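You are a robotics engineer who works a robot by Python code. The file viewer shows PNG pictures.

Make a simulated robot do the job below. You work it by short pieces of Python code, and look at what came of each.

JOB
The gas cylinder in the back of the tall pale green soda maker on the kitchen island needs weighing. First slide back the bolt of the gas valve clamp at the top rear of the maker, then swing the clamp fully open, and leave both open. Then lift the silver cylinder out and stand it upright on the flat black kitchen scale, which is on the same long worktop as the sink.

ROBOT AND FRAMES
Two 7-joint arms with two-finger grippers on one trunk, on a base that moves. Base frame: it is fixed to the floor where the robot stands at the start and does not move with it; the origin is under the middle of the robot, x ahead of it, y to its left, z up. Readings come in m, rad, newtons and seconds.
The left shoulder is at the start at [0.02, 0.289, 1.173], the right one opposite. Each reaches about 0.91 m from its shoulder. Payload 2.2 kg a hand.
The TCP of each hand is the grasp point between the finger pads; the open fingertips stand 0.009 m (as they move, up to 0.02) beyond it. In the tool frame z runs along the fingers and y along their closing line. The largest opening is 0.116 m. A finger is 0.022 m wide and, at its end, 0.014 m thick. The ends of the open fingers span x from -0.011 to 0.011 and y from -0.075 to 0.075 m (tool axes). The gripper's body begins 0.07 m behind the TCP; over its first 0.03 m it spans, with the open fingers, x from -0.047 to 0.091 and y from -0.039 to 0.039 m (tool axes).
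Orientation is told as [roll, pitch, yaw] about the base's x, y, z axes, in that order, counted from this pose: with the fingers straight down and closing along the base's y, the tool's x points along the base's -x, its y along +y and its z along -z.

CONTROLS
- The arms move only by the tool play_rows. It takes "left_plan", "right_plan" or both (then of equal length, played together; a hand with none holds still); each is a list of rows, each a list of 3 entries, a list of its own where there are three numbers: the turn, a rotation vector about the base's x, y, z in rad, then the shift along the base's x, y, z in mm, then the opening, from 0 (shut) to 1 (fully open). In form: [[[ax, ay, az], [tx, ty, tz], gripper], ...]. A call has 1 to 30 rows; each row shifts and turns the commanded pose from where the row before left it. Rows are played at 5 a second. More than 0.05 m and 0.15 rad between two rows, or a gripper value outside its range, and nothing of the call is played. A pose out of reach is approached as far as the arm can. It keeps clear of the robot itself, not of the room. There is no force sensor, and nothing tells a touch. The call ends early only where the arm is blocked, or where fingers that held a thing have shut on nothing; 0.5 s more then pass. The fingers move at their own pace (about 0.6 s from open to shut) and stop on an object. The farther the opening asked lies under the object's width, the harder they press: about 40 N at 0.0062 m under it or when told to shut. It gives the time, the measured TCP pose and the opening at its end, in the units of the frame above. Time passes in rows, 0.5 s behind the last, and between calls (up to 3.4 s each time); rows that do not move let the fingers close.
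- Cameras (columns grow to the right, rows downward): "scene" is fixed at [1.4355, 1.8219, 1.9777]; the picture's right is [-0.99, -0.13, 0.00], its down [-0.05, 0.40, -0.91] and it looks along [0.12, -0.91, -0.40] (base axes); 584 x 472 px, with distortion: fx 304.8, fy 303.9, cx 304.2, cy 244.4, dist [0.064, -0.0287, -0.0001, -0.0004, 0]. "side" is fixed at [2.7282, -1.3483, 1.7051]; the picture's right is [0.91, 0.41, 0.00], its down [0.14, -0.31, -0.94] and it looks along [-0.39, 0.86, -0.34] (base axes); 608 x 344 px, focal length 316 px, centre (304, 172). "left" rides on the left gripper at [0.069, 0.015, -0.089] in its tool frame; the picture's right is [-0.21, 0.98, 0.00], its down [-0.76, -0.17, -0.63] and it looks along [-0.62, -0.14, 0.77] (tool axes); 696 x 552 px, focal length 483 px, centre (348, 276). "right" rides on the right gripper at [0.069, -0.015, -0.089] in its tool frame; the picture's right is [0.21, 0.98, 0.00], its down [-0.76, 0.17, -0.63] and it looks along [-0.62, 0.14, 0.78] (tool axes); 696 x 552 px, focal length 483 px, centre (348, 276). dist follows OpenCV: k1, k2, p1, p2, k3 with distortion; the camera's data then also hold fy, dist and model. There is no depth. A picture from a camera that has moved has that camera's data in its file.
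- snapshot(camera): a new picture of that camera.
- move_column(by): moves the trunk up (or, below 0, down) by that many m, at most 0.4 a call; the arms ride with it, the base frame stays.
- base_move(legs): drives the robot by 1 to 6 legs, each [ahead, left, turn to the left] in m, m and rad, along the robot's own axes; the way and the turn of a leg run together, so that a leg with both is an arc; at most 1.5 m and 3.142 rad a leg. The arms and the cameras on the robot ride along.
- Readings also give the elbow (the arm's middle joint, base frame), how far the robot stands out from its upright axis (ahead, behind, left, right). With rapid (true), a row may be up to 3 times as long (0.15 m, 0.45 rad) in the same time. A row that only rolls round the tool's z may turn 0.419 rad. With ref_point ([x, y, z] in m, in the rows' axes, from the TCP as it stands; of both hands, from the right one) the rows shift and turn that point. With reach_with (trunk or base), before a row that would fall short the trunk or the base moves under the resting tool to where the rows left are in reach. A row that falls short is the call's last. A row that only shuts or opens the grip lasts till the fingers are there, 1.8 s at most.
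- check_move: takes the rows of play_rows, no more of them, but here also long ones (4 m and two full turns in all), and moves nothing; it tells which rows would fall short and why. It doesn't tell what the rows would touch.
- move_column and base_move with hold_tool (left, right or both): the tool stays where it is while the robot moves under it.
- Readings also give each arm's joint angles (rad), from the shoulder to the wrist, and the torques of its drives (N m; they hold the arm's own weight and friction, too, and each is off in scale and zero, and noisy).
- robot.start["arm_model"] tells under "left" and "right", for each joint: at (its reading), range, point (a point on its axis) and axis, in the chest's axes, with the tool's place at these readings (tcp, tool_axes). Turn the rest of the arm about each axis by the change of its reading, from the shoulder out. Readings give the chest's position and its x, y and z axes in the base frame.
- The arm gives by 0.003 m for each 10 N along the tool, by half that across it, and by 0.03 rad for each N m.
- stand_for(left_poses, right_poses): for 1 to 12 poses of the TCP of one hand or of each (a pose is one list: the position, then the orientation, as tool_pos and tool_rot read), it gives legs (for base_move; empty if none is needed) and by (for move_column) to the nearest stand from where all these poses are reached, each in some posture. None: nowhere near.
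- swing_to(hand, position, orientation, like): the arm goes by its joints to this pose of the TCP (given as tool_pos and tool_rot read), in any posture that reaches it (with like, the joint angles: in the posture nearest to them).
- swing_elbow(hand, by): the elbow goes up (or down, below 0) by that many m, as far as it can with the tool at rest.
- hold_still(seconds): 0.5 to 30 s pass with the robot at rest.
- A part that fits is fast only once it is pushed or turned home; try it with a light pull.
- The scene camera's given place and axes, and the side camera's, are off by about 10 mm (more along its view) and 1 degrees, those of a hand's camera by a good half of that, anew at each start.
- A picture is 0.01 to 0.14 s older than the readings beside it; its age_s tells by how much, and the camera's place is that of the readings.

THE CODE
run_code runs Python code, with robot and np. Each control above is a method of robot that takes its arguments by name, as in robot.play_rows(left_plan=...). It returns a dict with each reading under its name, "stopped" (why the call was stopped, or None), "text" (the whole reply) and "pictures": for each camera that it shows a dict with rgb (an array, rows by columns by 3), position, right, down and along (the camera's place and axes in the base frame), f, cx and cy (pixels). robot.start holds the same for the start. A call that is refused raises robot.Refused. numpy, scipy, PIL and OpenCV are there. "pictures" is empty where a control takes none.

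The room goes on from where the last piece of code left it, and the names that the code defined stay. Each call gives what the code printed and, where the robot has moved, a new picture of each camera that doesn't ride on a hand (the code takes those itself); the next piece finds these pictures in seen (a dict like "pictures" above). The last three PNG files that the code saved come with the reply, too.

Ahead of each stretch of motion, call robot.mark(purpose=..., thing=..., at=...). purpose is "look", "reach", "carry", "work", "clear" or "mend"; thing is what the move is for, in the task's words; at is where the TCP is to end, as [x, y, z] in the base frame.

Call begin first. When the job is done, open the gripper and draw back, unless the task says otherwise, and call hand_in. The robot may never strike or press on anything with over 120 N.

Request:
begin()

```text
The code runs in /workdir/runs/start0.
time: 0.0
left_tool_pos: [0.5192, 0.2766, 1.4337]
left_tool_rot: [0.0, -0.001, 0.0]
left_gripper_width: 0.1143
left_joint angles: [2.628, 0.108, 0.405, 0.668, -0.316, -2.004, 0.175]
left_joint torques: [16.97, -0.3, 2.29, -6.52, -0.02, 0.05, 0.15]
left_elbow: [0.2244, 0.3173, 1.4735]
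right_tool_pos: [0.4556, -0.1264, 1.4183]
right_tool_rot: [0.0, 0.0, -0.001]
right_gripper_width: 0.1146
right_joint angles: [2.749, 0.052, 0.705, 0.981, -0.304, -1.869, 0.562]
right_joint torques: [16.92, 4.28, 2.0, -6.57, -0.03, 0.17, -0.25]
right_elbow: [0.1819, -0.2851, 1.5002]
trunk travel left (down, up): [-0.316, 0.174]
robot x, y, heading: [0.002, 0.0002, -0.001]
stands out: [0.566, 0.303, 0.386, 0.367]
chest position: [0.0045, 0.0012, 1.1714]
chest axes: [[1.0, 0.0, -0.0038], [0.0, 1.0, -0.0007], [0.0038, 0.0007, 1.0]]
at 0 s; pictures: scene, side
```

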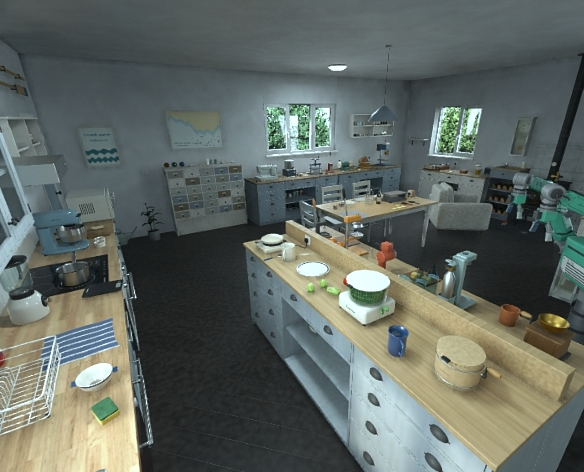

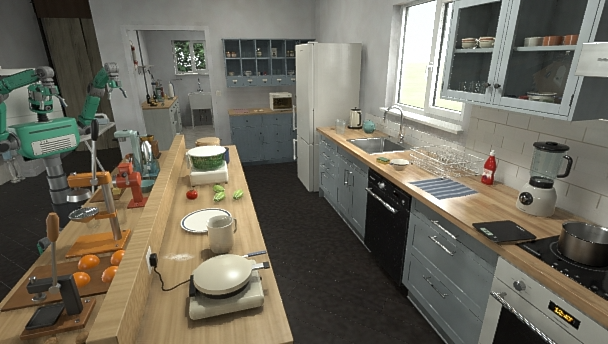

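```python
from PIL import Image
import json
print(robot.start.keys())
for k,v in robot.start.items():
    if k not in('pictures','text'): print(k,v)
P={}
for c in ['scene','side','left','right']:
    r=robot.snapshot(camera=c)
    p=r['pictures'][c]; P[c]=p
    print(c,{k:v for k,v in p.items() if k!='rgb'})
def crop(p,box,s,name):
    im=Image.fromarray(p['rgb']).crop(box); im=im.resize((int(im.width*s),int(im.height*s)),Image.LANCZOS); im.save(name)
crop(P['scene'],(400,220,520,340),8,'a.png')
crop(P['side'],(90,110,190,210),9,'b.png')
Image.fromarray(np.hstack([P['left']['rgb'],P['right']['rgb']])).save('c.png')
```

```text
dict_keys(['stopped', 'text', 'time', 'left_tool_pos', 'left_tool_rot', 'left_gripper_width', 'left_joint angles', 'left_joint torques', 'left_elbow', 'right_tool_pos', 'right_tool_rot', 'right_gripper_width', 'right_joint angles', 'right_joint torques', 'right_elbow', 'trunk travel left (down, up)', 'robot x, y, heading', 'stands out', 'chest position', 'chest axes', 'pictures', 'arm_model'])
stopped None
time 0.0
left_tool_pos [0.5192, 0.2766, 1.4337]
left_tool_rot [0.0, -0.001, 0.0]
left_gripper_width 0.1143
left_joint angles [2.628, 0.108, 0.405, 0.668, -0.316, -2.004, 0.175]
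left_joint torques [16.97, -0.3, 2.29, -6.52, -0.02, 0.05, 0.15]
left_elbow [0.2244, 0.3173, 1.4735]
right_tool_pos [0.4556, -0.1264, 1.4183]
right_tool_rot [0.0, 0.0, -0.001]
right_gripper_width 0.1146
right_joint angles [2.749, 0.052, 0.705, 0.981, -0.304, -1.869, 0.562]
right_joint torques [16.92, 4.28, 2.0, -6.57, -0.03, 0.17, -0.25]
right_elbow [0.1819, -0.2851, 1.5002]
trunk travel left (down, up) [-0.316, 0.174]
robot x, y, heading [0.002, 0.0002, -0.001]
stands out [0.566, 0.303, 0.386, 0.367]
chest position [0.0045, 0.0012, 1.1714]
chest axes [[1.0, 0.0, -0.0038], [0.0, 1.0, -0.0007], [0.0038, 0.0007, 1.0]]
arm_model {'left': {'at': [2.62777, 0.10856, 0.40457, 0.66776, -0.31521, -2.00381, 0.17418], 'range': [[-1.15192, 2.96706], [-0.40143, 2.56563], [-2.56563, 2.56563], [0.03491, 2.51327], [-2.86234, 2.86234], [-2.00713, 2.00713], [-3.00197, 3.00197]], 'point': [[0.0156, 0.2149, 0.0012], [0.0156, 0.2878, 0.0013], [0.0686, 0.2996, 0.096], [0.218, 0.3148, 0.3042], [0.303, 0.3095, 0.377], [0.5065, 0.2736, 0.4744], [0.5069, 0.2736, 0.4194]], 'axis': [[0.0, -1.0, -0.0007], [-0.8727, -0.0003, 0.4882], [-0.4854, -0.1077, -0.8676], [0.2949, 0.9141, -0.2785], [-0.8908, 0.1575, -0.4263], [-0.1732, -0.9849, -0.0021], [-0.0075, -0.0008, 1.0]], 'slides': [False, False, False, False, False, False, False], 'tcp': [0.508, 0.2737, 0.2668], 'tool_axes': [[-1.0, -0.0002, -0.0075], [-0.0002, 1.0, 0.0008], [0.0075, 0.0008, -1.0]]}, 'right': {'at': [2.74907, 0.05166, 0.70424, 0.98157, -0.30351, -1.86872, 0.56165], 'range': [[-1.15192, 2.96706], [-0.40143, 2.56563], [-2.56563, 2.56563], [0.03491, 2.51327], [-2.86234, 2.86234], [-2.00713, 2.00713], [-3.00197, 3.00197]], 'point': [[0.0156, -0.2164, 0.001], [0.0156, -0.2894, 0.0009], [0.0569, -0.295, 0.1018], [0.1758, -0.2881, 0.3292], [0.26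, -0.246, 0.3899], [0.4444, -0.1298, 0.4583], [0.4448, -0.1297, 0.4033]], 'axis': [[0.0, -1.0, -0.0007], [0.9254, 0.0003, -0.379], [0.3785, -0.0522, 0.9241], [-0.5843, 0.7609, 0.2823], [0.8072, 0.5088, 0.2994], [0.5324, -0.8465, 0.003], [0.0068, 0.0007, -1.0]], 'slides': [False, False, False, False, False, False, False], 'tcp': [0.4458, -0.1296, 0.2507], 'tool_axes': [[-1.0, 0.0002, -0.0068], [0.0002, 1.0, 0.0007], [0.0068, 0.0007, -1.0]]}}
scene {'position': array([1.4355, 1.8219, 1.9777]), 'right': array([-0.9916, -0.1294,  0.    ]), 'down': array([-0.0523,  0.4004, -0.9149]), 'along': array([ 0.1184, -0.9072, -0.4038]), 'f': 304.8, 'cx': 304.2, 'cy': 244.4, 'fy': 303.9, 'dist': array([ 0.064 , -0.0287, -0.0001, -0.0004,  0.    ]), 'model': 'radial', 'age_s': 0.12}
side {'position': array([ 2.7282, -1.3483,  1.7051]), 'right': array([0.9116, 0.4111, 0.    ]), 'down': array([ 0.1389, -0.3079, -0.9412]), 'along': array([-0.3869,  0.858 , -0.3378]), 'f': 315.9, 'cx': 304.0, 'cy': 172.0, 'age_s': 0.123}
left {'position': array([0.4487, 0.2914, 1.5223]), 'right': array([2.143e-01, 9.767e-01, 3.000e-04]), 'down': array([ 0.7554, -0.1659,  0.6339]), 'along': array([ 0.6192, -0.1356, -0.7734]), 'f': 482.6, 'cx': 348.0, 'cy': 276.0, 'age_s': 0.133}
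right {'position': array([ 0.3873, -0.1421,  1.5077]), 'right': array([-2.129e-01,  9.771e-01, -4.000e-04]), 'down': array([0.7573, 0.1652, 0.6318]), 'along': array([ 0.6174,  0.1341, -0.7751]), 'f': 482.6, 'cx': 348.0, 'cy': 276.0, 'age_s': 0.128}
at 0 s; pictures: a.png, b.png, c.png
```

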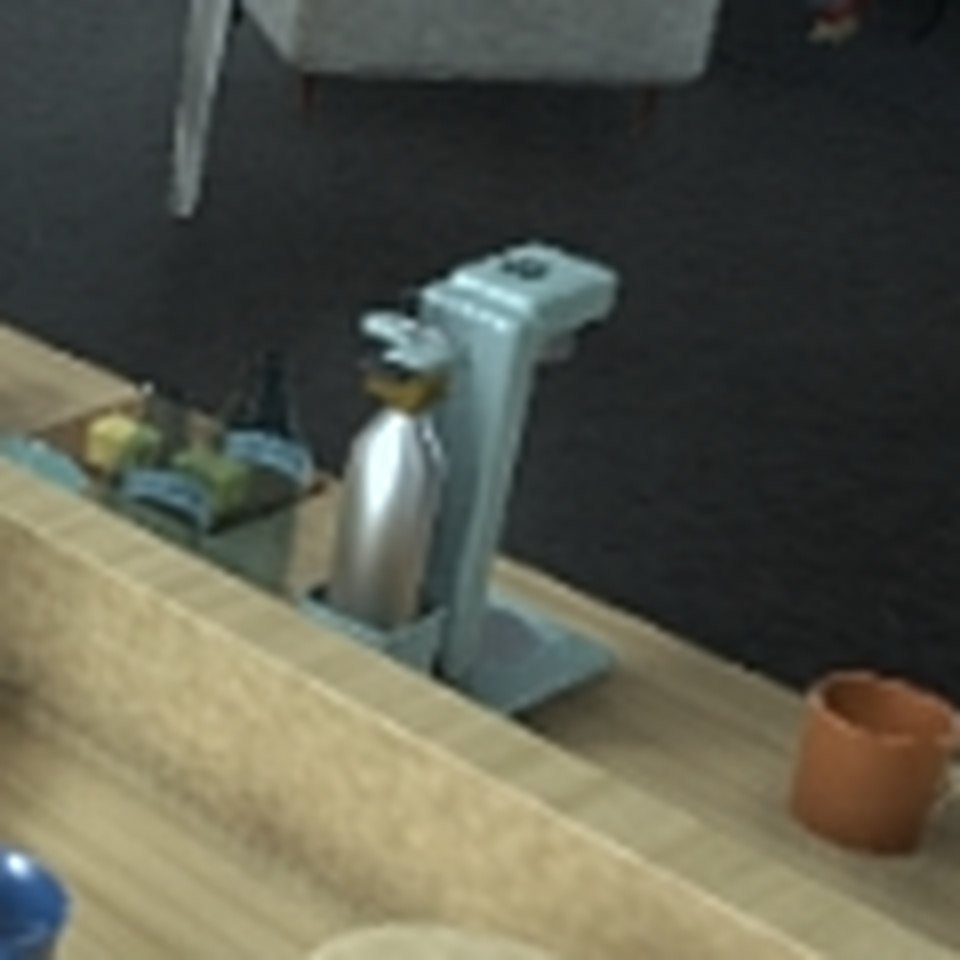

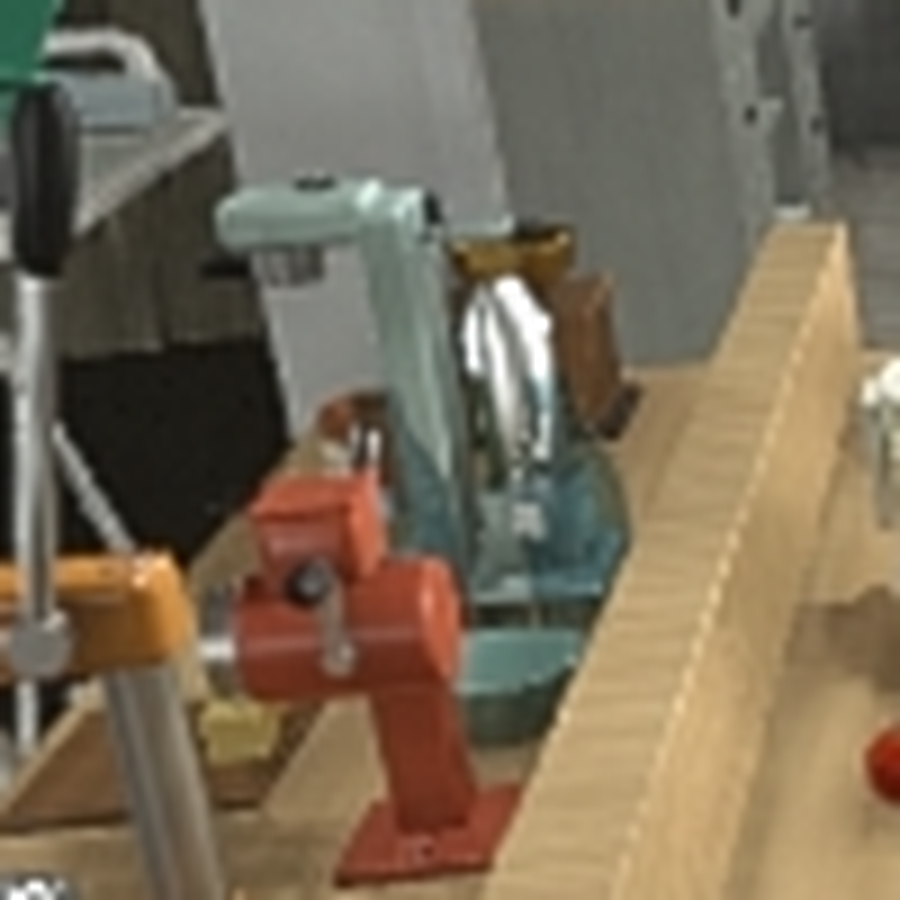

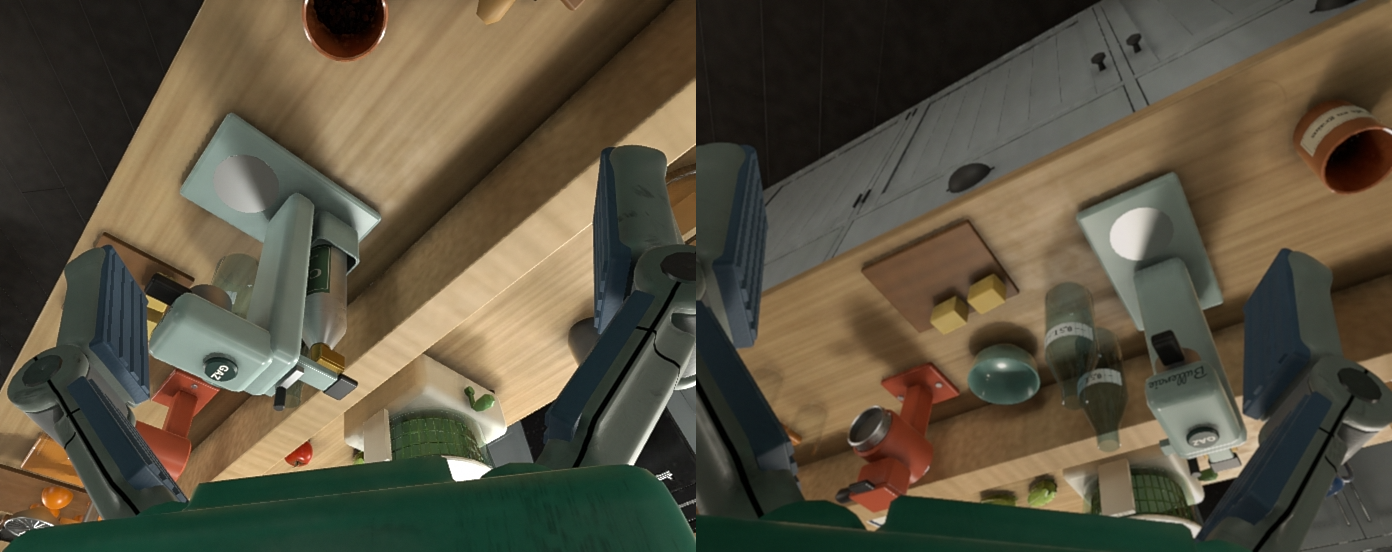

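```python
crop(P['left'],(250,310,380,430),8,'a.png')
crop(P['right'],(450,400,580,510),8,'b.png')
crop(P['scene'],(436,246,476,286),24,'c.png')
```

```text
at 0 s; pictures: a.png, b.png, c.png
```

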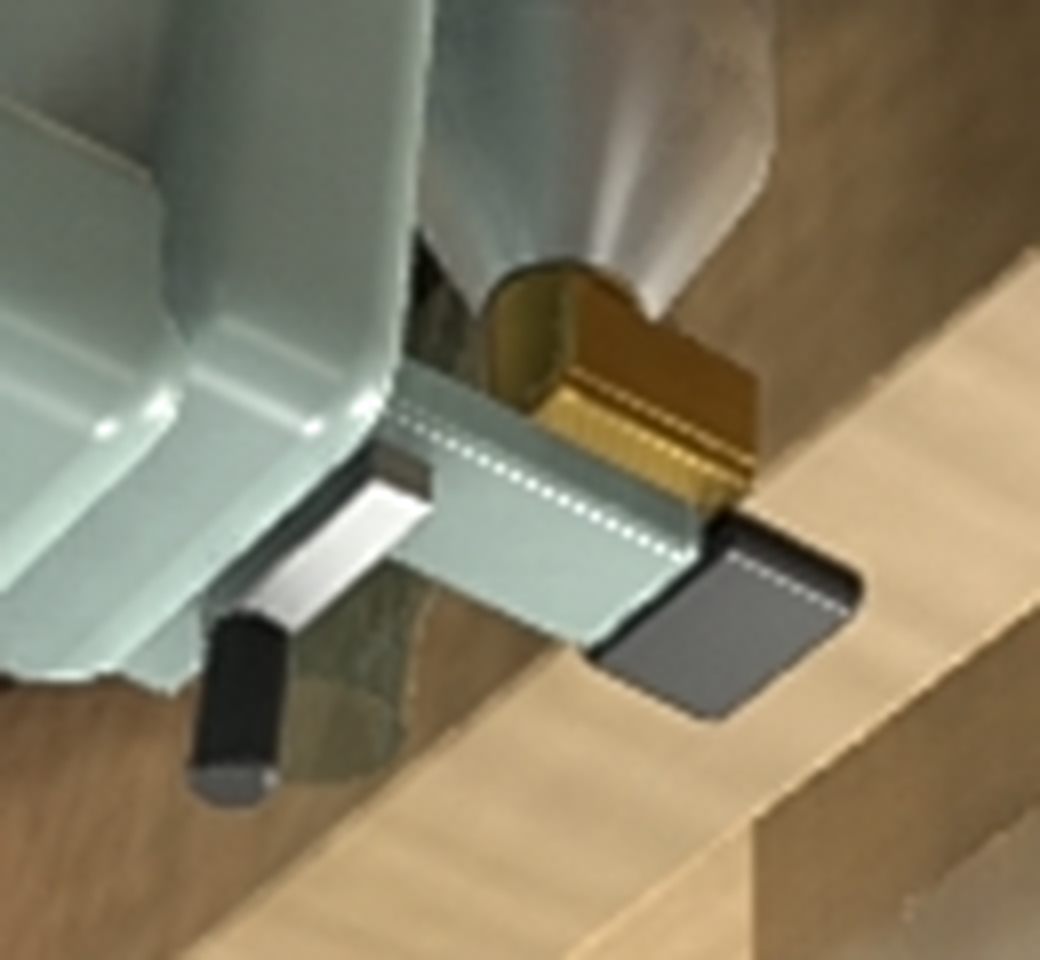

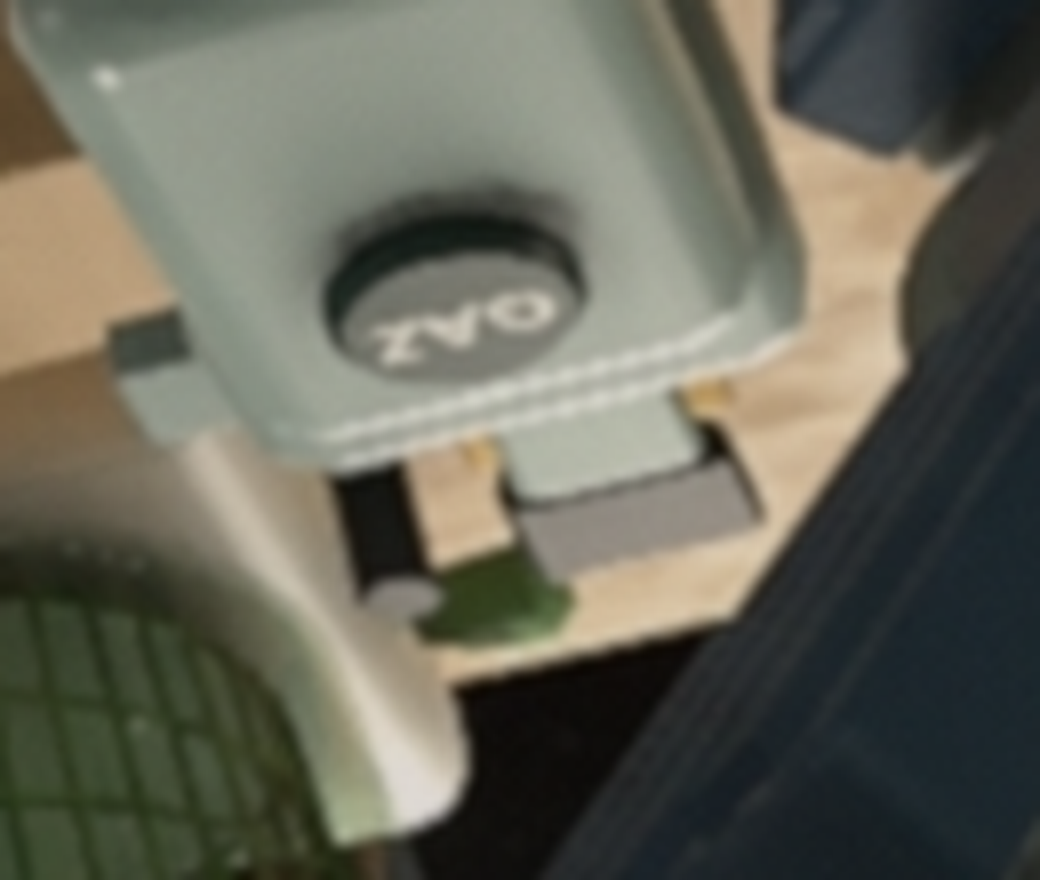

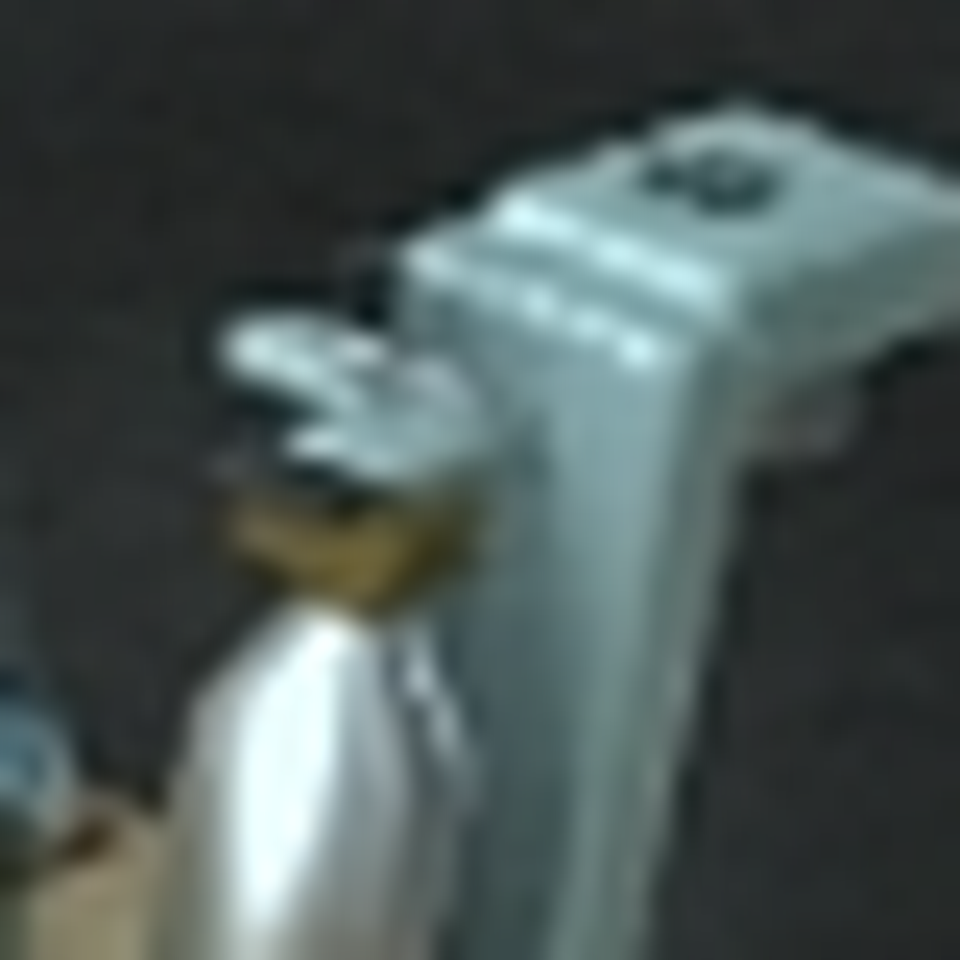

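```python
import cv2
from scipy.spatial.transform import Rotation as Rot
np.set_printoptions(precision=4,suppress=True,linewidth=150)
def ray(p,u,v):
    if 'dist' in p:
        K=np.array([[p['f'],0,p['cx']],[0,p['fy'],p['cy']],[0,0,1]])
        x,y=cv2.undistortPoints(np.array([[[u,v]]],float),K,np.array(p['dist']))[0,0]
    else: x,y=(u-p['cx'])/p['f'],(v-p['cy'])/p['f']
    d=x*np.array(p['right'])+y*np.array(p['down'])+np.array(p['along'])
    return np.array(p['position']),d/np.linalg.norm(d)
def proj(p,X):
    d=np.array(X)-p['position']; x=d@p['right']/(d@p['along']); y=d@p['down']/(d@p['along'])
    if 'dist' in p:
        k1,k2,p1,p2,k3=p['dist']; r2=x*x+y*y; s=1+k1*r2+k2*r2*r2
        x,y=x*s+2*p1*x*y+p2*(r2+2*x*x),y*s+p1*(r2+2*y*y)+2*p2*x*y
        return np.array([p['cx']+p['f']*x,p['cy']+p['fy']*y]).T
    return np.array([p['cx']+p['f']*x,p['cy']+p['f']*y]).T
def tri(obs,pr=True):
    A=np.zeros((3,3));b=np.zeros(3)
    for p,u,v in obs:
        o,d=ray(p,u,v);M=np.eye(3)-np.outer(d,d);A+=M;b+=M@o
    X=np.linalg.solve(A,b)
    if pr: print(X,[np.round(proj(p,X)-[u,v],1) for p,u,v in obs])
    return X
def onz(p,u,v,z):
    o,d=ray(p,u,v);return o+d*(z-o[2])/d[2]
L,R,S,D=P['left'],P['right'],P['scene'],P['side']
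l=lambda x,y:(L,250+x/8,310+y/8)
r_=lambda x,y:(R,450+x/8,400+y/8)
s_=lambda x,y:(S,436+x/24,246+y/24)
print('knob top');tri([l(232,783),r_(403,598)])
print('button');tri([(L,219.5,371),r_(458,315)]);tri([(L,219.5,371),r_(458,315),s_(712,178),(D,90+315/9,110+182/9)])
print('tab corners');tri([l(852,610),r_(762,520)]);tri([l(715,720),r_(555,582)])
print('base corners');tri([(L,231,112),(R,1173-696,171)]);tri([(L,181,192),(R,1076-696,215)]);tri([(L,381,219),(R,1222-696,303)])
print('tomato');tri([(L,299,454),(D,192,195)])
```

```text
knob top
[0.8459 0.1317 1.2283] [array([-0.2,  4.8]), array([ 0.6, -4.4])]
button
[0.7657 0.1014 1.2385] [array([-0.2,  4.5]), array([ 0.7, -4.2])]
[0.742  0.1037 1.239 ] [array([ -8.1, -12.2]), array([ 13.5, -17.2]), array([-3. , -4.8]), array([2.4, 0.4])]
tab corners
[0.8691 0.2087 1.1953] [array([0. , 3.9]), array([ 0.5, -3.5])]
[0.8901 0.1847 1.1957] [array([-0. ,  4.7]), array([ 0.6, -4.3])]
base corners
[0.6446 0.0942 0.9076] [array([0.3, 2.2]), array([ 0.8, -1.9])]
[ 0.7383 -0.0176  0.9105] [array([0.2, 2.1]), array([ 0.7, -2. ])]
[0.8406 0.2555 0.922 ] [array([0.1, 3.7]), array([ 1.2, -3.2])]
tomato
[ 1.399  -0.0334  0.934 ] [array([-1.5, -1. ]), array([ 0.6, -0.4])]
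at 0 s; pictures: none, as the robot has not moved
```

```python
crop(S,(0,0,584,472),2.5,'a.png')
crop(D,(0,0,608,344),2.6,'b.png')
crop(L,(0,0,696,552),2,'c.png')
print('scale');tri([(S,103,288),(D,503,231)])
```

```text
scale
[3.0207 0.2387 0.9031] [array([-6.2, -3.3]), array([-7.9,  4.8])]
at 0 s; pictures: a.png, b.png, c.png
```

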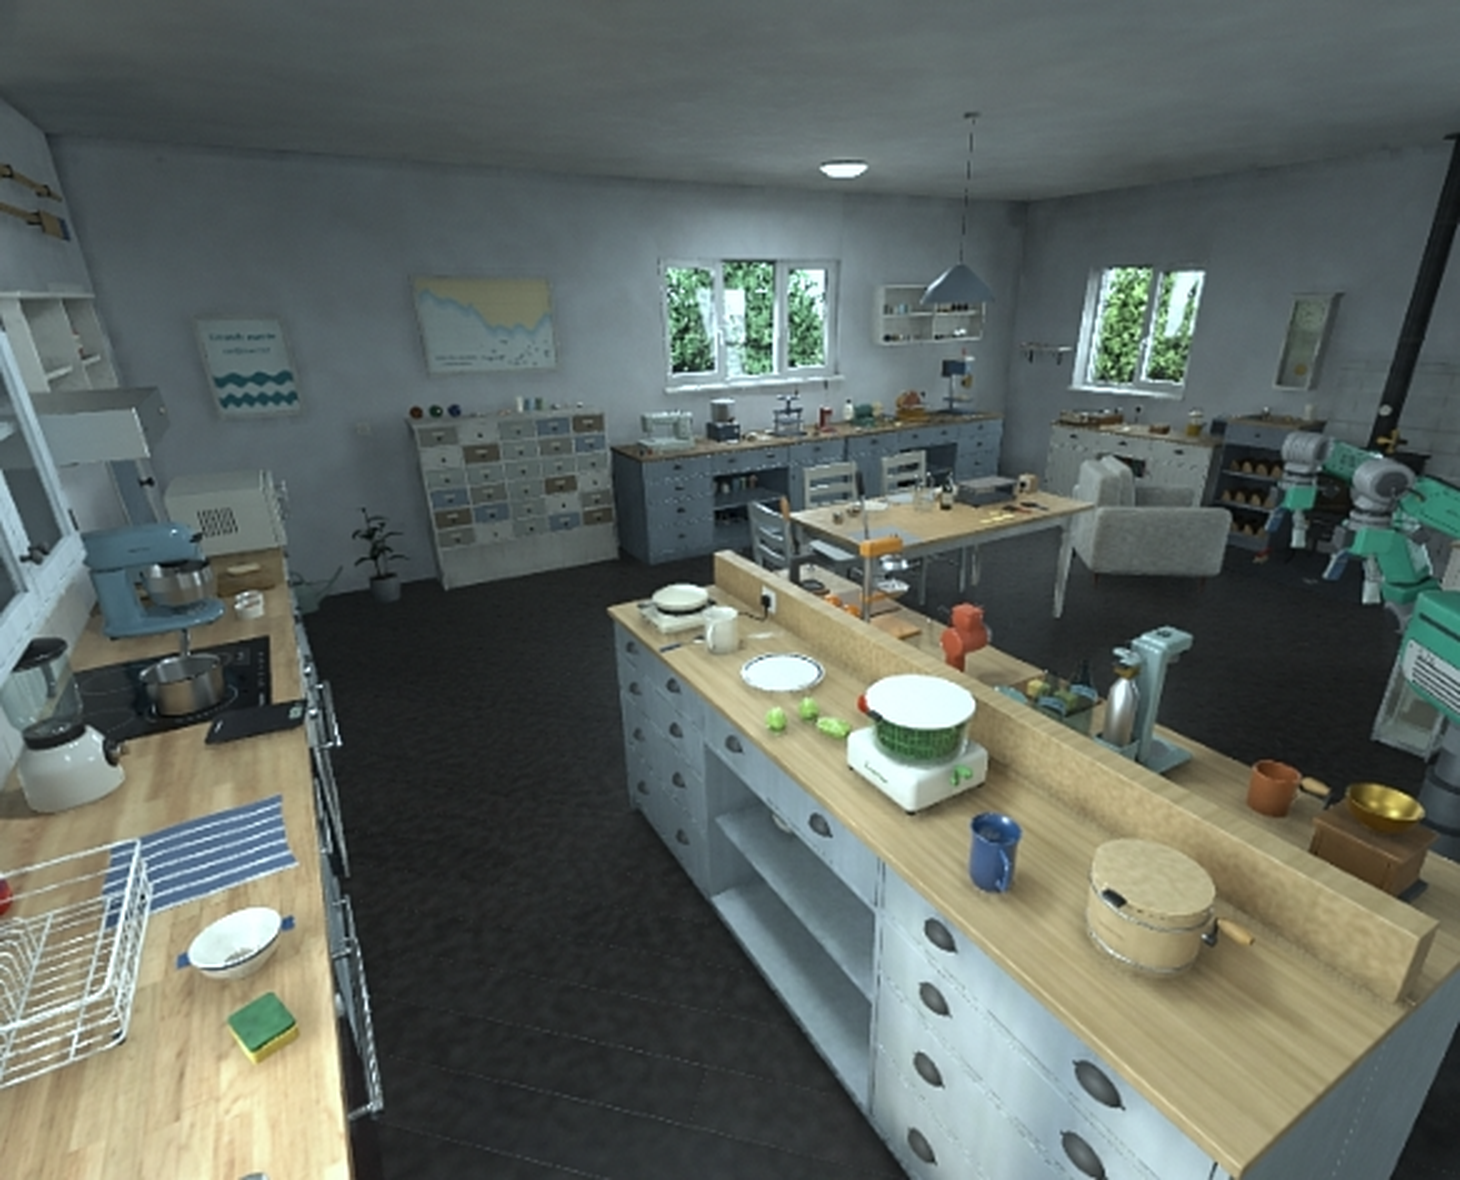

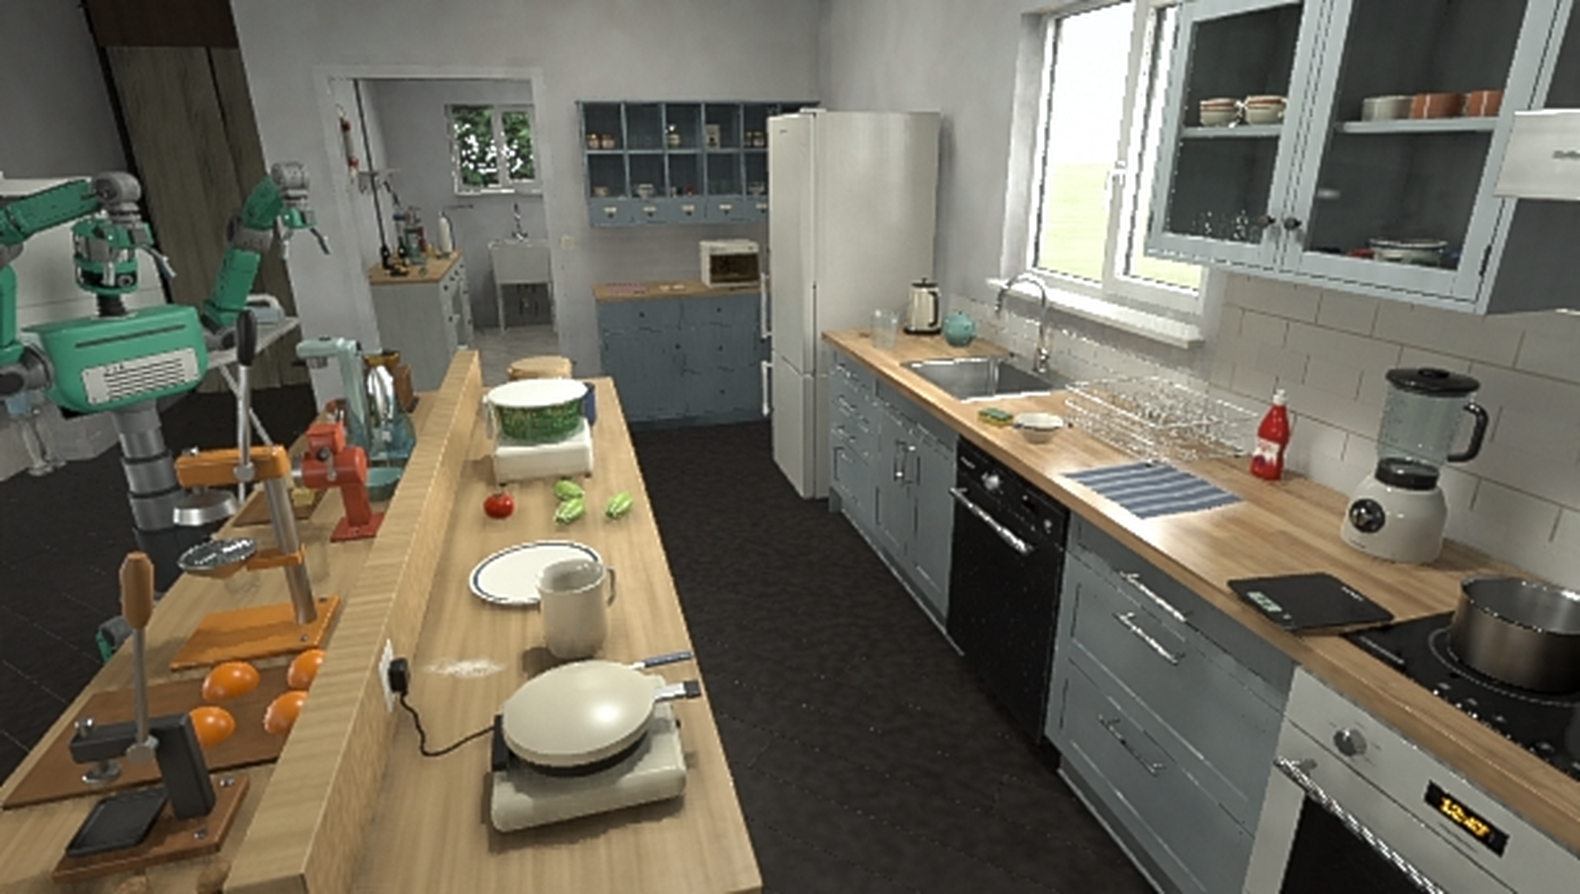

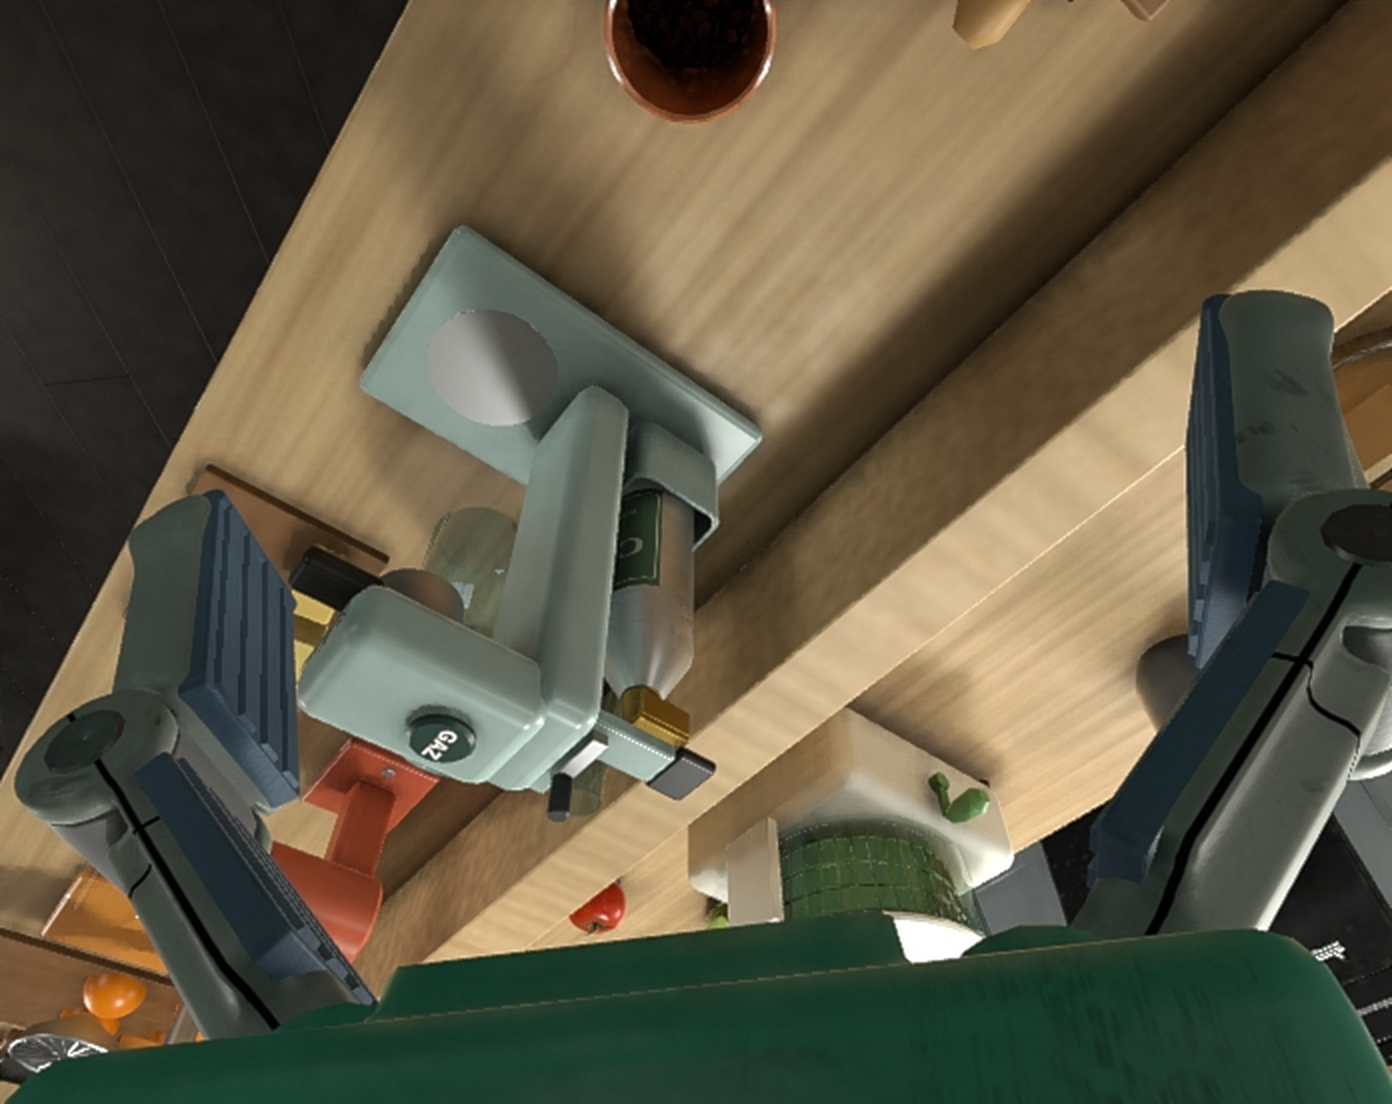

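```python
z=0.9
s=lambda x,y:(S,x/2.5,y/2.5)
d=lambda x,y:(D,x/2.6,y/2.6)
pts={'isl near aisle corner S':onz(*s(1237,1168),z),'isl far aisle corner S':onz(*s(608,608),z),'isl end S':onz(*s(1459,962),z),'isl robot edge S':onz(*s(1440,858),z),'isl robot edge S2':onz(*s(1020,660),z),
'isl aisle corner D':onz(*d(610,377),z),'isl aisle D2':onz(*d(760,887),z),'isl robot edge D':onz(*d(0,795),z),'isl robot edge D2':onz(*d(170,580),z),
'work S1':onz(*s(350,1179),z),'work S2':onz(*s(290,590),z),'work D1':onz(*d(823,332),z),'work D2':onz(*d(1579,800),z),
'isl L1':onz(L,205,0,z),'isl L2':onz(L,25,335,z),'isl R1':onz(R,765-696,295,z),'isl R2':onz(R,1380-696,3,z),
'scale S':onz(S,103,288,.92),'scale D':onz(D,503,231,.92),'fridge floor':onz(*d(810,497),0),'fridge floor2':onz(*d(772,457),0),'cab floor':onz(*d(630,428),0),'cab floor2':onz(*d(760,420),0),
'iron board':onz(*d(298,325),.88),'iron board2':onz(*d(215,365),.88),'table leg':onz(*s(1058,617),0),'table corner':onz(*s(868,552),.75),'table corner2':onz(*s(790,513),.75),'chair':onz(*s(750,505),.9),'thing':onz(*s(1375,742),0),'thing2':onz(*s(1420,758),0),'plant':onz(*s(385,600),0)}
a=np.radians(43);U=np.array([np.cos(a),np.sin(a),0]);V=np.array([-np.sin(a),np.cos(a),0])
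for k,v in pts.items():print(k,v,'uv',round(v@U,3),round(v@V,3))
```

```text
isl near aisle corner S [0.9042 1.104  0.9   ] uv 1.414 0.191
isl far aisle corner S [ 2.2878 -0.5558  0.9   ] uv 1.294 -1.967
isl end S [0.3955 0.7037 0.9   ] uv 0.769 0.245
isl robot edge S [0.2602 0.431  0.9   ] uv 0.484 0.138
isl robot edge S2 [ 0.9219 -0.3347  0.9   ] uv 0.446 -0.873
isl aisle corner D [0.8543 1.1357 0.9   ] uv 1.399 0.248
isl aisle D2 [ 2.397  -0.6999  0.9   ] uv 1.276 -2.147
isl robot edge D [ 1.4103 -0.9853  0.9   ] uv 0.359 -1.682
isl robot edge D2 [ 0.998  -0.5305  0.9   ] uv 0.368 -1.069
work S1 [2.0394 1.2659 0.9   ] uv 2.355 -0.465
work S2 [ 3.4822 -0.5656  0.9   ] uv 2.161 -2.789
work D1 [1.2799 2.2412 0.9   ] uv 2.465 0.766
work D2 [ 3.3228 -0.1327  0.9   ] uv 2.34 -2.363
isl L1 [0.5165 0.1106 0.9   ] uv 0.453 -0.271
isl L2 [ 0.9566 -0.4323  0.9   ] uv 0.405 -0.969
isl R1 [ 1.0114 -0.4859  0.9   ] uv 0.408 -1.045
isl R2 [0.4092 0.2447 0.9   ] uv 0.466 -0.1
scale S [2.9277 0.2963 0.92  ] uv 2.343 -1.78
scale D [3.0543 0.2713 0.92  ] uv 2.419 -1.885
fridge floor [ 1.1878  2.3184 -0.    ] uv 2.45 0.886
fridge floor2 [0.7464 2.7803 0.    ] uv 2.442 1.524
cab floor [-0.3396  2.8897  0.    ] uv 1.722 2.345
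cab floor2 [ 0.3635  3.3949 -0.    ] uv 2.581 2.235
iron board [-1.2523  1.3942  0.88  ] uv 0.035 1.874
iron board2 [-0.7924  0.6867  0.88  ] uv -0.111 1.043
table leg [ 0.156  -2.7697  0.    ] uv -1.775 -2.132
table corner [ 1.3719 -1.7059  0.75  ] uv -0.16 -2.183
table corner2 [ 1.8081 -2.3164  0.75  ] uv -0.257 -2.927
chair [ 1.9789 -1.927   0.9   ] uv 0.133 -2.759
thing [-0.9355 -1.5198  0.    ] uv -1.721 -0.474
thing2 [-1.0528 -1.4104  0.    ] uv -1.732 -0.314
plant [ 4.4772 -2.4803 -0.    ] uv 1.583 -4.867
at 0 s; pictures: none, as the robot has not moved
```

```python
from scipy.optimize import least_squares
a=np.radians(39.4);U=np.array([np.cos(a),np.sin(a),0]);V=np.array([-np.sin(a),np.cos(a),0]);Z=np.array([0,0,1.])
B=np.array([U,V,Z]).T
W=lambda u,v,z:B@np.array([u,v,z])
uv=lambda X:np.array(X)@B
for k,v in pts.items():print(k,uv(v))
R0=np.diag([-1.,1,-1])
rpy2R=lambda r:Rot.from_euler('xyz',r).as_matrix()@R0
R2rpy=lambda M:Rot.from_matrix(M@R0.T).as_euler('xyz')
AM=robot.start['arm_model']
def fk(h,q):
    m=AM[h];Rm=np.eye(3);t=np.zeros(3);ps=[]
    for i in range(7):
        p=np.array(m['point'][i]);ax=np.array(m['axis'][i]);ps.append(Rm@p+t)
        Ri=Rot.from_rotvec(ax/np.linalg.norm(ax)*(q[i]-m['at'][i])).as_matrix()
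        t=Rm@(p-Ri@p)+t;Rm=Rm@Ri
    return Rm@np.array(m['tcp'])+t,Rm@np.array(m['tool_axes']).T,ps
def ik(h,pos,Rm,chest,head,q0):
    C=Rot.from_euler('z',head).as_matrix();p=C.T@(pos-chest);Rt=C.T@Rm
    rg=np.array(AM[h]['range']);q0=np.clip(q0,rg[:,0]+.06,rg[:,1]-.06)
    def f(q):
        x,M,_=fk(h,q);return np.r_[(x-p)*10,Rot.from_matrix(M@Rt.T).as_rotvec()*3,0.02*(q-q0)]
    s=least_squares(f,q0,bounds=(rg[:,0]+.05,rg[:,1]-.05));return s.x,np.linalg.norm(s.fun[:6]),C@fk(h,s.x)[2][3]+chest
def Rt(tilt,cam=1):
    # fingers down, tilted by tilt (deg) toward -u; cam=1: camera on the +u side
    t=np.radians(tilt);z=-np.cos(t)*Z-np.sin(t)*U;x=cam*(np.cos(t)*U-np.sin(t)*Z);return np.array([x,np.cross(z,x),z]).T
print(uv([0.8459,0.1317,1.2283]),uv([0.8691,0.2087,1.1953]),uv([0.8901,0.1847,1.1957]),uv([0.7657,0.1014,1.2385]))
poses=[((.76,-.43,1.33),10),((.745,-.435,1.22),15),((.745,-.47,1.22),15),((.80,-.40,1.19),40),((.78,-.4,1.235),10),((.74,-.4,1.255),-25),((.775,-.4,1.16),30),((.775,-.4,1.27),30),((.78,-.25,1.33),30)]
for (cu,cv,hd) in [(0.05,-.15,-35),(0.05,-.15,-50),(0.05,-.25,-35),(0.05,-.3,-20)]:
  for cam in (1,):
    print(cu,cv,hd,cam);q=np.array([2.0,.6,.4,1.,-.3,-1.5,-2.])
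    for p,t in poses:
        q,e,el=ik('left',W(*p),Rt(t,cam),W(cu,cv,1.33),np.radians(hd),q);print('  ',np.round(q,2),round(e,3),uv(el))
```

```text
isl near aisle corner S [1.3994 0.2792 0.9   ]
isl far aisle corner S [ 1.4151 -1.8816  0.9   ]
isl end S [0.7523 0.2927 0.9   ]
isl robot edge S [0.4747 0.1679 0.9   ]
isl robot edge S2 [ 0.5    -0.8438  0.9   ]
isl aisle corner D [1.381  0.3353 0.9   ]
isl aisle D2 [ 1.408  -2.0623  0.9   ]
isl robot edge D [ 0.4644 -1.6566  0.9   ]
isl robot edge D2 [ 0.4344 -1.0434  0.9   ]
work S1 [ 2.3794 -0.3163  0.9   ]
work S2 [ 2.3318 -2.6474  0.9   ]
work D1 [2.4116 0.9195 0.9   ]
work D2 [ 2.4834 -2.2116  0.9   ]
isl L1 [ 0.4693 -0.2424  0.9   ]
isl L2 [ 0.4648 -0.9413  0.9   ]
isl R1 [ 0.4732 -1.0175  0.9   ]
isl R2 [ 0.4715 -0.0707  0.9   ]
scale S [ 2.4505 -1.6293  0.92  ]
scale D [ 2.5323 -1.729   0.92  ]
fridge floor [ 2.3894  1.0376 -0.    ]
fridge floor2 [2.3415 1.6747 0.    ]
cab floor [1.5718 2.4485 0.    ]
cab floor2 [ 2.4358  2.3926 -0.    ]
iron board [-0.0827  1.8722  0.88  ]
iron board2 [-0.1765  1.0336  0.88  ]
table leg [-1.6375 -2.2392  0.    ]
table corner [-0.0226 -2.189   0.75  ]
table corner2 [-0.0731 -2.9377  0.75  ]
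chair [ 0.306  -2.7451  0.9   ]
thing [-1.6875 -0.5807  0.    ]
thing2 [-1.7087 -0.4216  0.    ]
plant [ 1.8854 -4.7584 -0.    ]
[ 0.7372 -0.4351  1.2283] [ 0.8041 -0.3904  1.1953] [ 0.805  -0.4222  1.1957] [ 0.656  -0.4077  1.2385]
0.05 -0.15 -35 1
   [ 2.72  0.8   0.06  1.21 -0.6  -1.54 -2.08] 0.0 [ 0.6175 -0.1442  1.5513]
   [ 2.6   0.9   0.06  1.33 -0.59 -1.35 -2.07] 0.0 [ 0.6427 -0.1501  1.512 ]
   [ 2.47  0.84  0.14  1.22 -0.53 -1.37 -2.09] 0.0 [ 0.6366 -0.1866  1.506 ]
   [ 2.09  0.98  0.3   0.71 -0.28 -1.85 -2.41] 0.001 [ 0.671  -0.1966  1.4102]
   [ 2.72  0.9  -0.07  1.35 -0.65 -1.34 -2.12] 0.0 [ 0.6388 -0.1259  1.5249]
   [ 2.89  0.54 -0.25  1.89 -1.11 -0.86 -1.54] 0.0 [ 0.5451 -0.1358  1.6236]
   [ 2.35  1.04  0.17  1.1  -0.46 -1.53 -2.28] 0.001 [ 0.6725 -0.1539  1.4439]
   [ 2.52  0.97  0.15  1.02 -0.45 -1.73 -2.22] 0.0 [ 0.6579 -0.1471  1.4839]
   [ 2.92  0.69 -0.71  1.26 -0.1  -1.71 -2.66] 0.001 [ 0.5917 -0.0998  1.5873]
0.05 -0.15 -50 1
   [ 2.92  1.3   0.41  1.12 -1.22 -1.96 -1.86] 0.69 [ 0.6859 -0.2108  1.4315]
   [ 2.09  1.75  1.41  1.56 -1.39 -1.96 -1.68] 0.001 [ 0.7013 -0.1314  1.31  ]
   [ 2.06  1.66  1.37  1.47 -1.37 -1.91 -1.69] 0.0 [ 0.7032 -0.1606  1.3255]
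   [ 0.99  1.69  2.08  1.02 -0.9  -1.96 -2.12] 0.004 [ 0.7025 -0.1534  1.3532]
   [ 1.02  1.89  2.21  1.55 -1.24 -1.74 -1.84] 0.0 [ 0.6902 -0.09    1.3954]
   [ 1.    1.98  2.29  2.08 -1.72 -1.69 -1.44] 0.0 [ 0.6797 -0.0648  1.4153]
   [ 1.07  1.8   1.93  1.32 -0.97 -1.72 -2.03] 0.0 [ 0.6985 -0.116   1.3673]
   [ 0.88  1.81  2.37  1.26 -0.97 -1.96 -1.92] 0.0 [ 0.6963 -0.1225  1.3898]
   [ 0.84  2.23  2.15  1.38 -0.74 -1.96 -2.21] 0.0 [ 0.6393 -0.0193  1.4798]
0.05 -0.25 -35 1
   [ 2.92  1.36  0.56  1.46 -1.21 -1.96 -1.77] 0.02 [ 0.6833 -0.1371  1.4151]
   [ 2.85  1.53  0.5   1.59 -1.27 -1.83 -1.75] 0.0 [ 0.6904 -0.1231  1.3507]
   [ 2.69  1.38  0.5   1.51 -1.14 -1.69 -1.79] 0.0 [ 0.6891 -0.1517  1.3962]
   [ 2.43  1.38  0.51  1.04 -0.79 -1.91 -2.21] 0.0 [ 0.6931 -0.1647  1.3772]
   [ 2.46  1.62  1.02  1.57 -1.43 -1.96 -1.82] 0.001 [ 0.6879 -0.108   1.3291]
   [ 2.01  1.67  1.5   2.11 -1.88 -1.96 -1.55] 0.001 [ 0.6818 -0.0846  1.3266]
   [ 1.84  1.57  1.32  1.34 -1.1  -1.83 -2.  ] 0.0 [ 0.6904 -0.1201  1.3323]
   [ 2.92  1.39  0.32  1.26 -0.95 -1.96 -1.97] 0.059 [ 0.6869 -0.1353  1.397 ]
   [ 2.92  0.59 -1.06  1.34 -0.   -1.7  -2.95] 0.096 [ 0.5697 -0.202   1.6078]
0.05 -0.3 -20 1
   [ 2.69  0.78  0.19  1.32 -0.64 -1.54 -2.16] 0.0 [ 0.5932 -0.1612  1.5565]
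   [ 2.56  0.85  0.18  1.44 -0.64 -1.35 -2.15] 0.0 [ 0.6194 -0.1663  1.5183]
   [ 2.46  0.79  0.25  1.35 -0.59 -1.36 -2.15] 0.0 [ 0.6189 -0.2009  1.5161]
   [ 2.06  0.88  0.38  0.79 -0.35 -1.86 -2.5 ] 0.001 [ 0.6558 -0.2215  1.42  ]
   [ 2.65  0.91  0.14  1.42 -0.76 -1.38 -2.17] 0.0 [ 0.619  -0.1372  1.5167]
   [ 2.92  1.02  0.2   2.   -1.54 -1.31 -1.51] 0.001 [ 0.6064 -0.0739  1.5167]
   [ 2.19  1.06  0.55  1.17 -0.7  -1.61 -2.27] 0.001 [ 0.6595 -0.1567  1.4214]
   [ 2.36  1.02  0.56  1.1  -0.68 -1.82 -2.2 ] 0.0 [ 0.6476 -0.1543  1.4592]
   [ 2.92  0.86 -0.32  1.21 -0.42 -1.83 -2.58] 0.001 [ 0.5884 -0.0921  1.5502]
at 0 s; pictures: none, as the robot has not moved
```

```python
robot.mark(purpose='reach',thing='bolt of the gas valve clamp',at=list(W(.76,-.43,1.33)))
r=robot.move_column(by=0.16,hold_tool='both');print(r['text'])
x,y,h=r['robot x, y, heading']
def leg(cur,tgt):
    # arc leg from cur (x,y,h) to tgt (x,y,h)
    dh=tgt[2]-cur[2];dd=Rot.from_euler('z',-cur[2]).apply([tgt[0]-cur[0],tgt[1]-cur[1],0])[:2]
    if abs(dh)<1e-4:return [float(dd[0]),float(dd[1]),float(dh)]
    M=np.array([[np.sin(dh),np.cos(dh)-1],[1-np.cos(dh),np.sin(dh)]])/dh
    t=np.linalg.solve(M,dd);return [float(t[0]),float(t[1]),float(dh)]
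T=W(.04,-.28,0);lg=leg((x,y,h),(T[0],T[1],np.radians(-22)));print(lg)
if r['stopped'] is None:
    r=robot.base_move(legs=[lg]);print(r['text'])
snaps=[]
def snap(c='left',name=None,s=1.6):
    rr=robot.snapshot(camera=c);p=rr['pictures'][c];p['r']={k:v for k,v in rr.items() if k!='pictures'}
    if c=='left':snaps.append(p)
    if name:crop(p,(0,0,p['rgb'].shape[1],p['rgb'].shape[0]),s,name)
    return p
p=snap('left','a.png');print(uv(r['left_tool_pos']),uv([*r['robot x, y, heading'][:2],0]));print(p['r'].keys())
```

```text
time: 2.8
left_tool_pos: [0.5181, 0.2768, 1.4325]
left_tool_rot: [-0.002, 0.0, 0.0]
left_gripper_width: 0.1143
left_joint angles: [2.737, 0.237, 0.368, 1.363, -0.353, -1.47, 0.3]
left_joint torques: [16.55, -1.92, 4.19, -7.72, -0.07, -0.09, 0.03]
left_elbow: [0.1854, 0.363, 1.6444]
right_tool_pos: [0.4561, -0.1287, 1.4161]
right_tool_rot: [-0.001, 0.002, -0.001]
right_gripper_width: 0.1146
right_joint angles: [2.759, 0.154, 0.66, 1.539, -0.354, -1.391, 0.656]
right_joint torques: [17.31, 3.49, 3.05, -7.57, 0.05, 0.05, -0.29]
right_elbow: [0.1781, -0.3256, 1.657]
trunk travel left (down, up): [-0.476, 0.014]
robot x, y, heading: [0.002, 0.0002, -0.001]
stands out: [0.567, 0.303, 0.437, 0.399]
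chest position: [0.0052, 0.0014, 1.3303]
chest axes: [[1.0, 0.0, -0.0036], [0.0, 1.0, -0.0007], [0.0036, 0.0007, 1.0]]
[0.2408588946527317, -0.14902550532017828, -0.3829724354387525]
time: 5.4
left_tool_pos: [0.79, -0.1317, 1.4329]
left_tool_rot: [0.0, 0.001, -0.387]
left_gripper_width: 0.1143
left_joint angles: [2.737, 0.237, 0.368, 1.36, -0.353, -1.471, 0.298]
left_joint torques: [16.4, -2.64, 3.47, -7.46, -0.19, 0.07, 0.21]
left_elbow: [0.5188, 0.0741, 1.649]
right_tool_pos: [0.5813, -0.4818, 1.4181]
right_tool_rot: [-0.001, 0.002, -0.383]
right_gripper_width: 0.1146
right_joint angles: [2.761, 0.154, 0.66, 1.536, -0.354, -1.395, 0.656]
right_joint torques: [17.28, 3.18, 3.34, -7.13, 0.03, 0.25, -0.19]
right_elbow: [0.2494, -0.5599, 1.66]
trunk travel left (down, up): [-0.474, 0.016]
robot x, y, heading: [0.2086, -0.1909, -0.386]
stands out: [0.567, 0.311, 0.437, 0.4]
chest position: [0.2109, -0.1932, 1.33]
chest axes: [[0.9271, -0.3747, -0.0036], [0.3747, 0.9271, -0.0004], [0.0035, -0.0009, 1.0]]
[ 0.5269 -0.6032  1.4329] [ 0.04   -0.2799  0.    ]
dict_keys(['stopped', 'text', 'taken'])
at 5 s; pictures: scene, side, a.png
```

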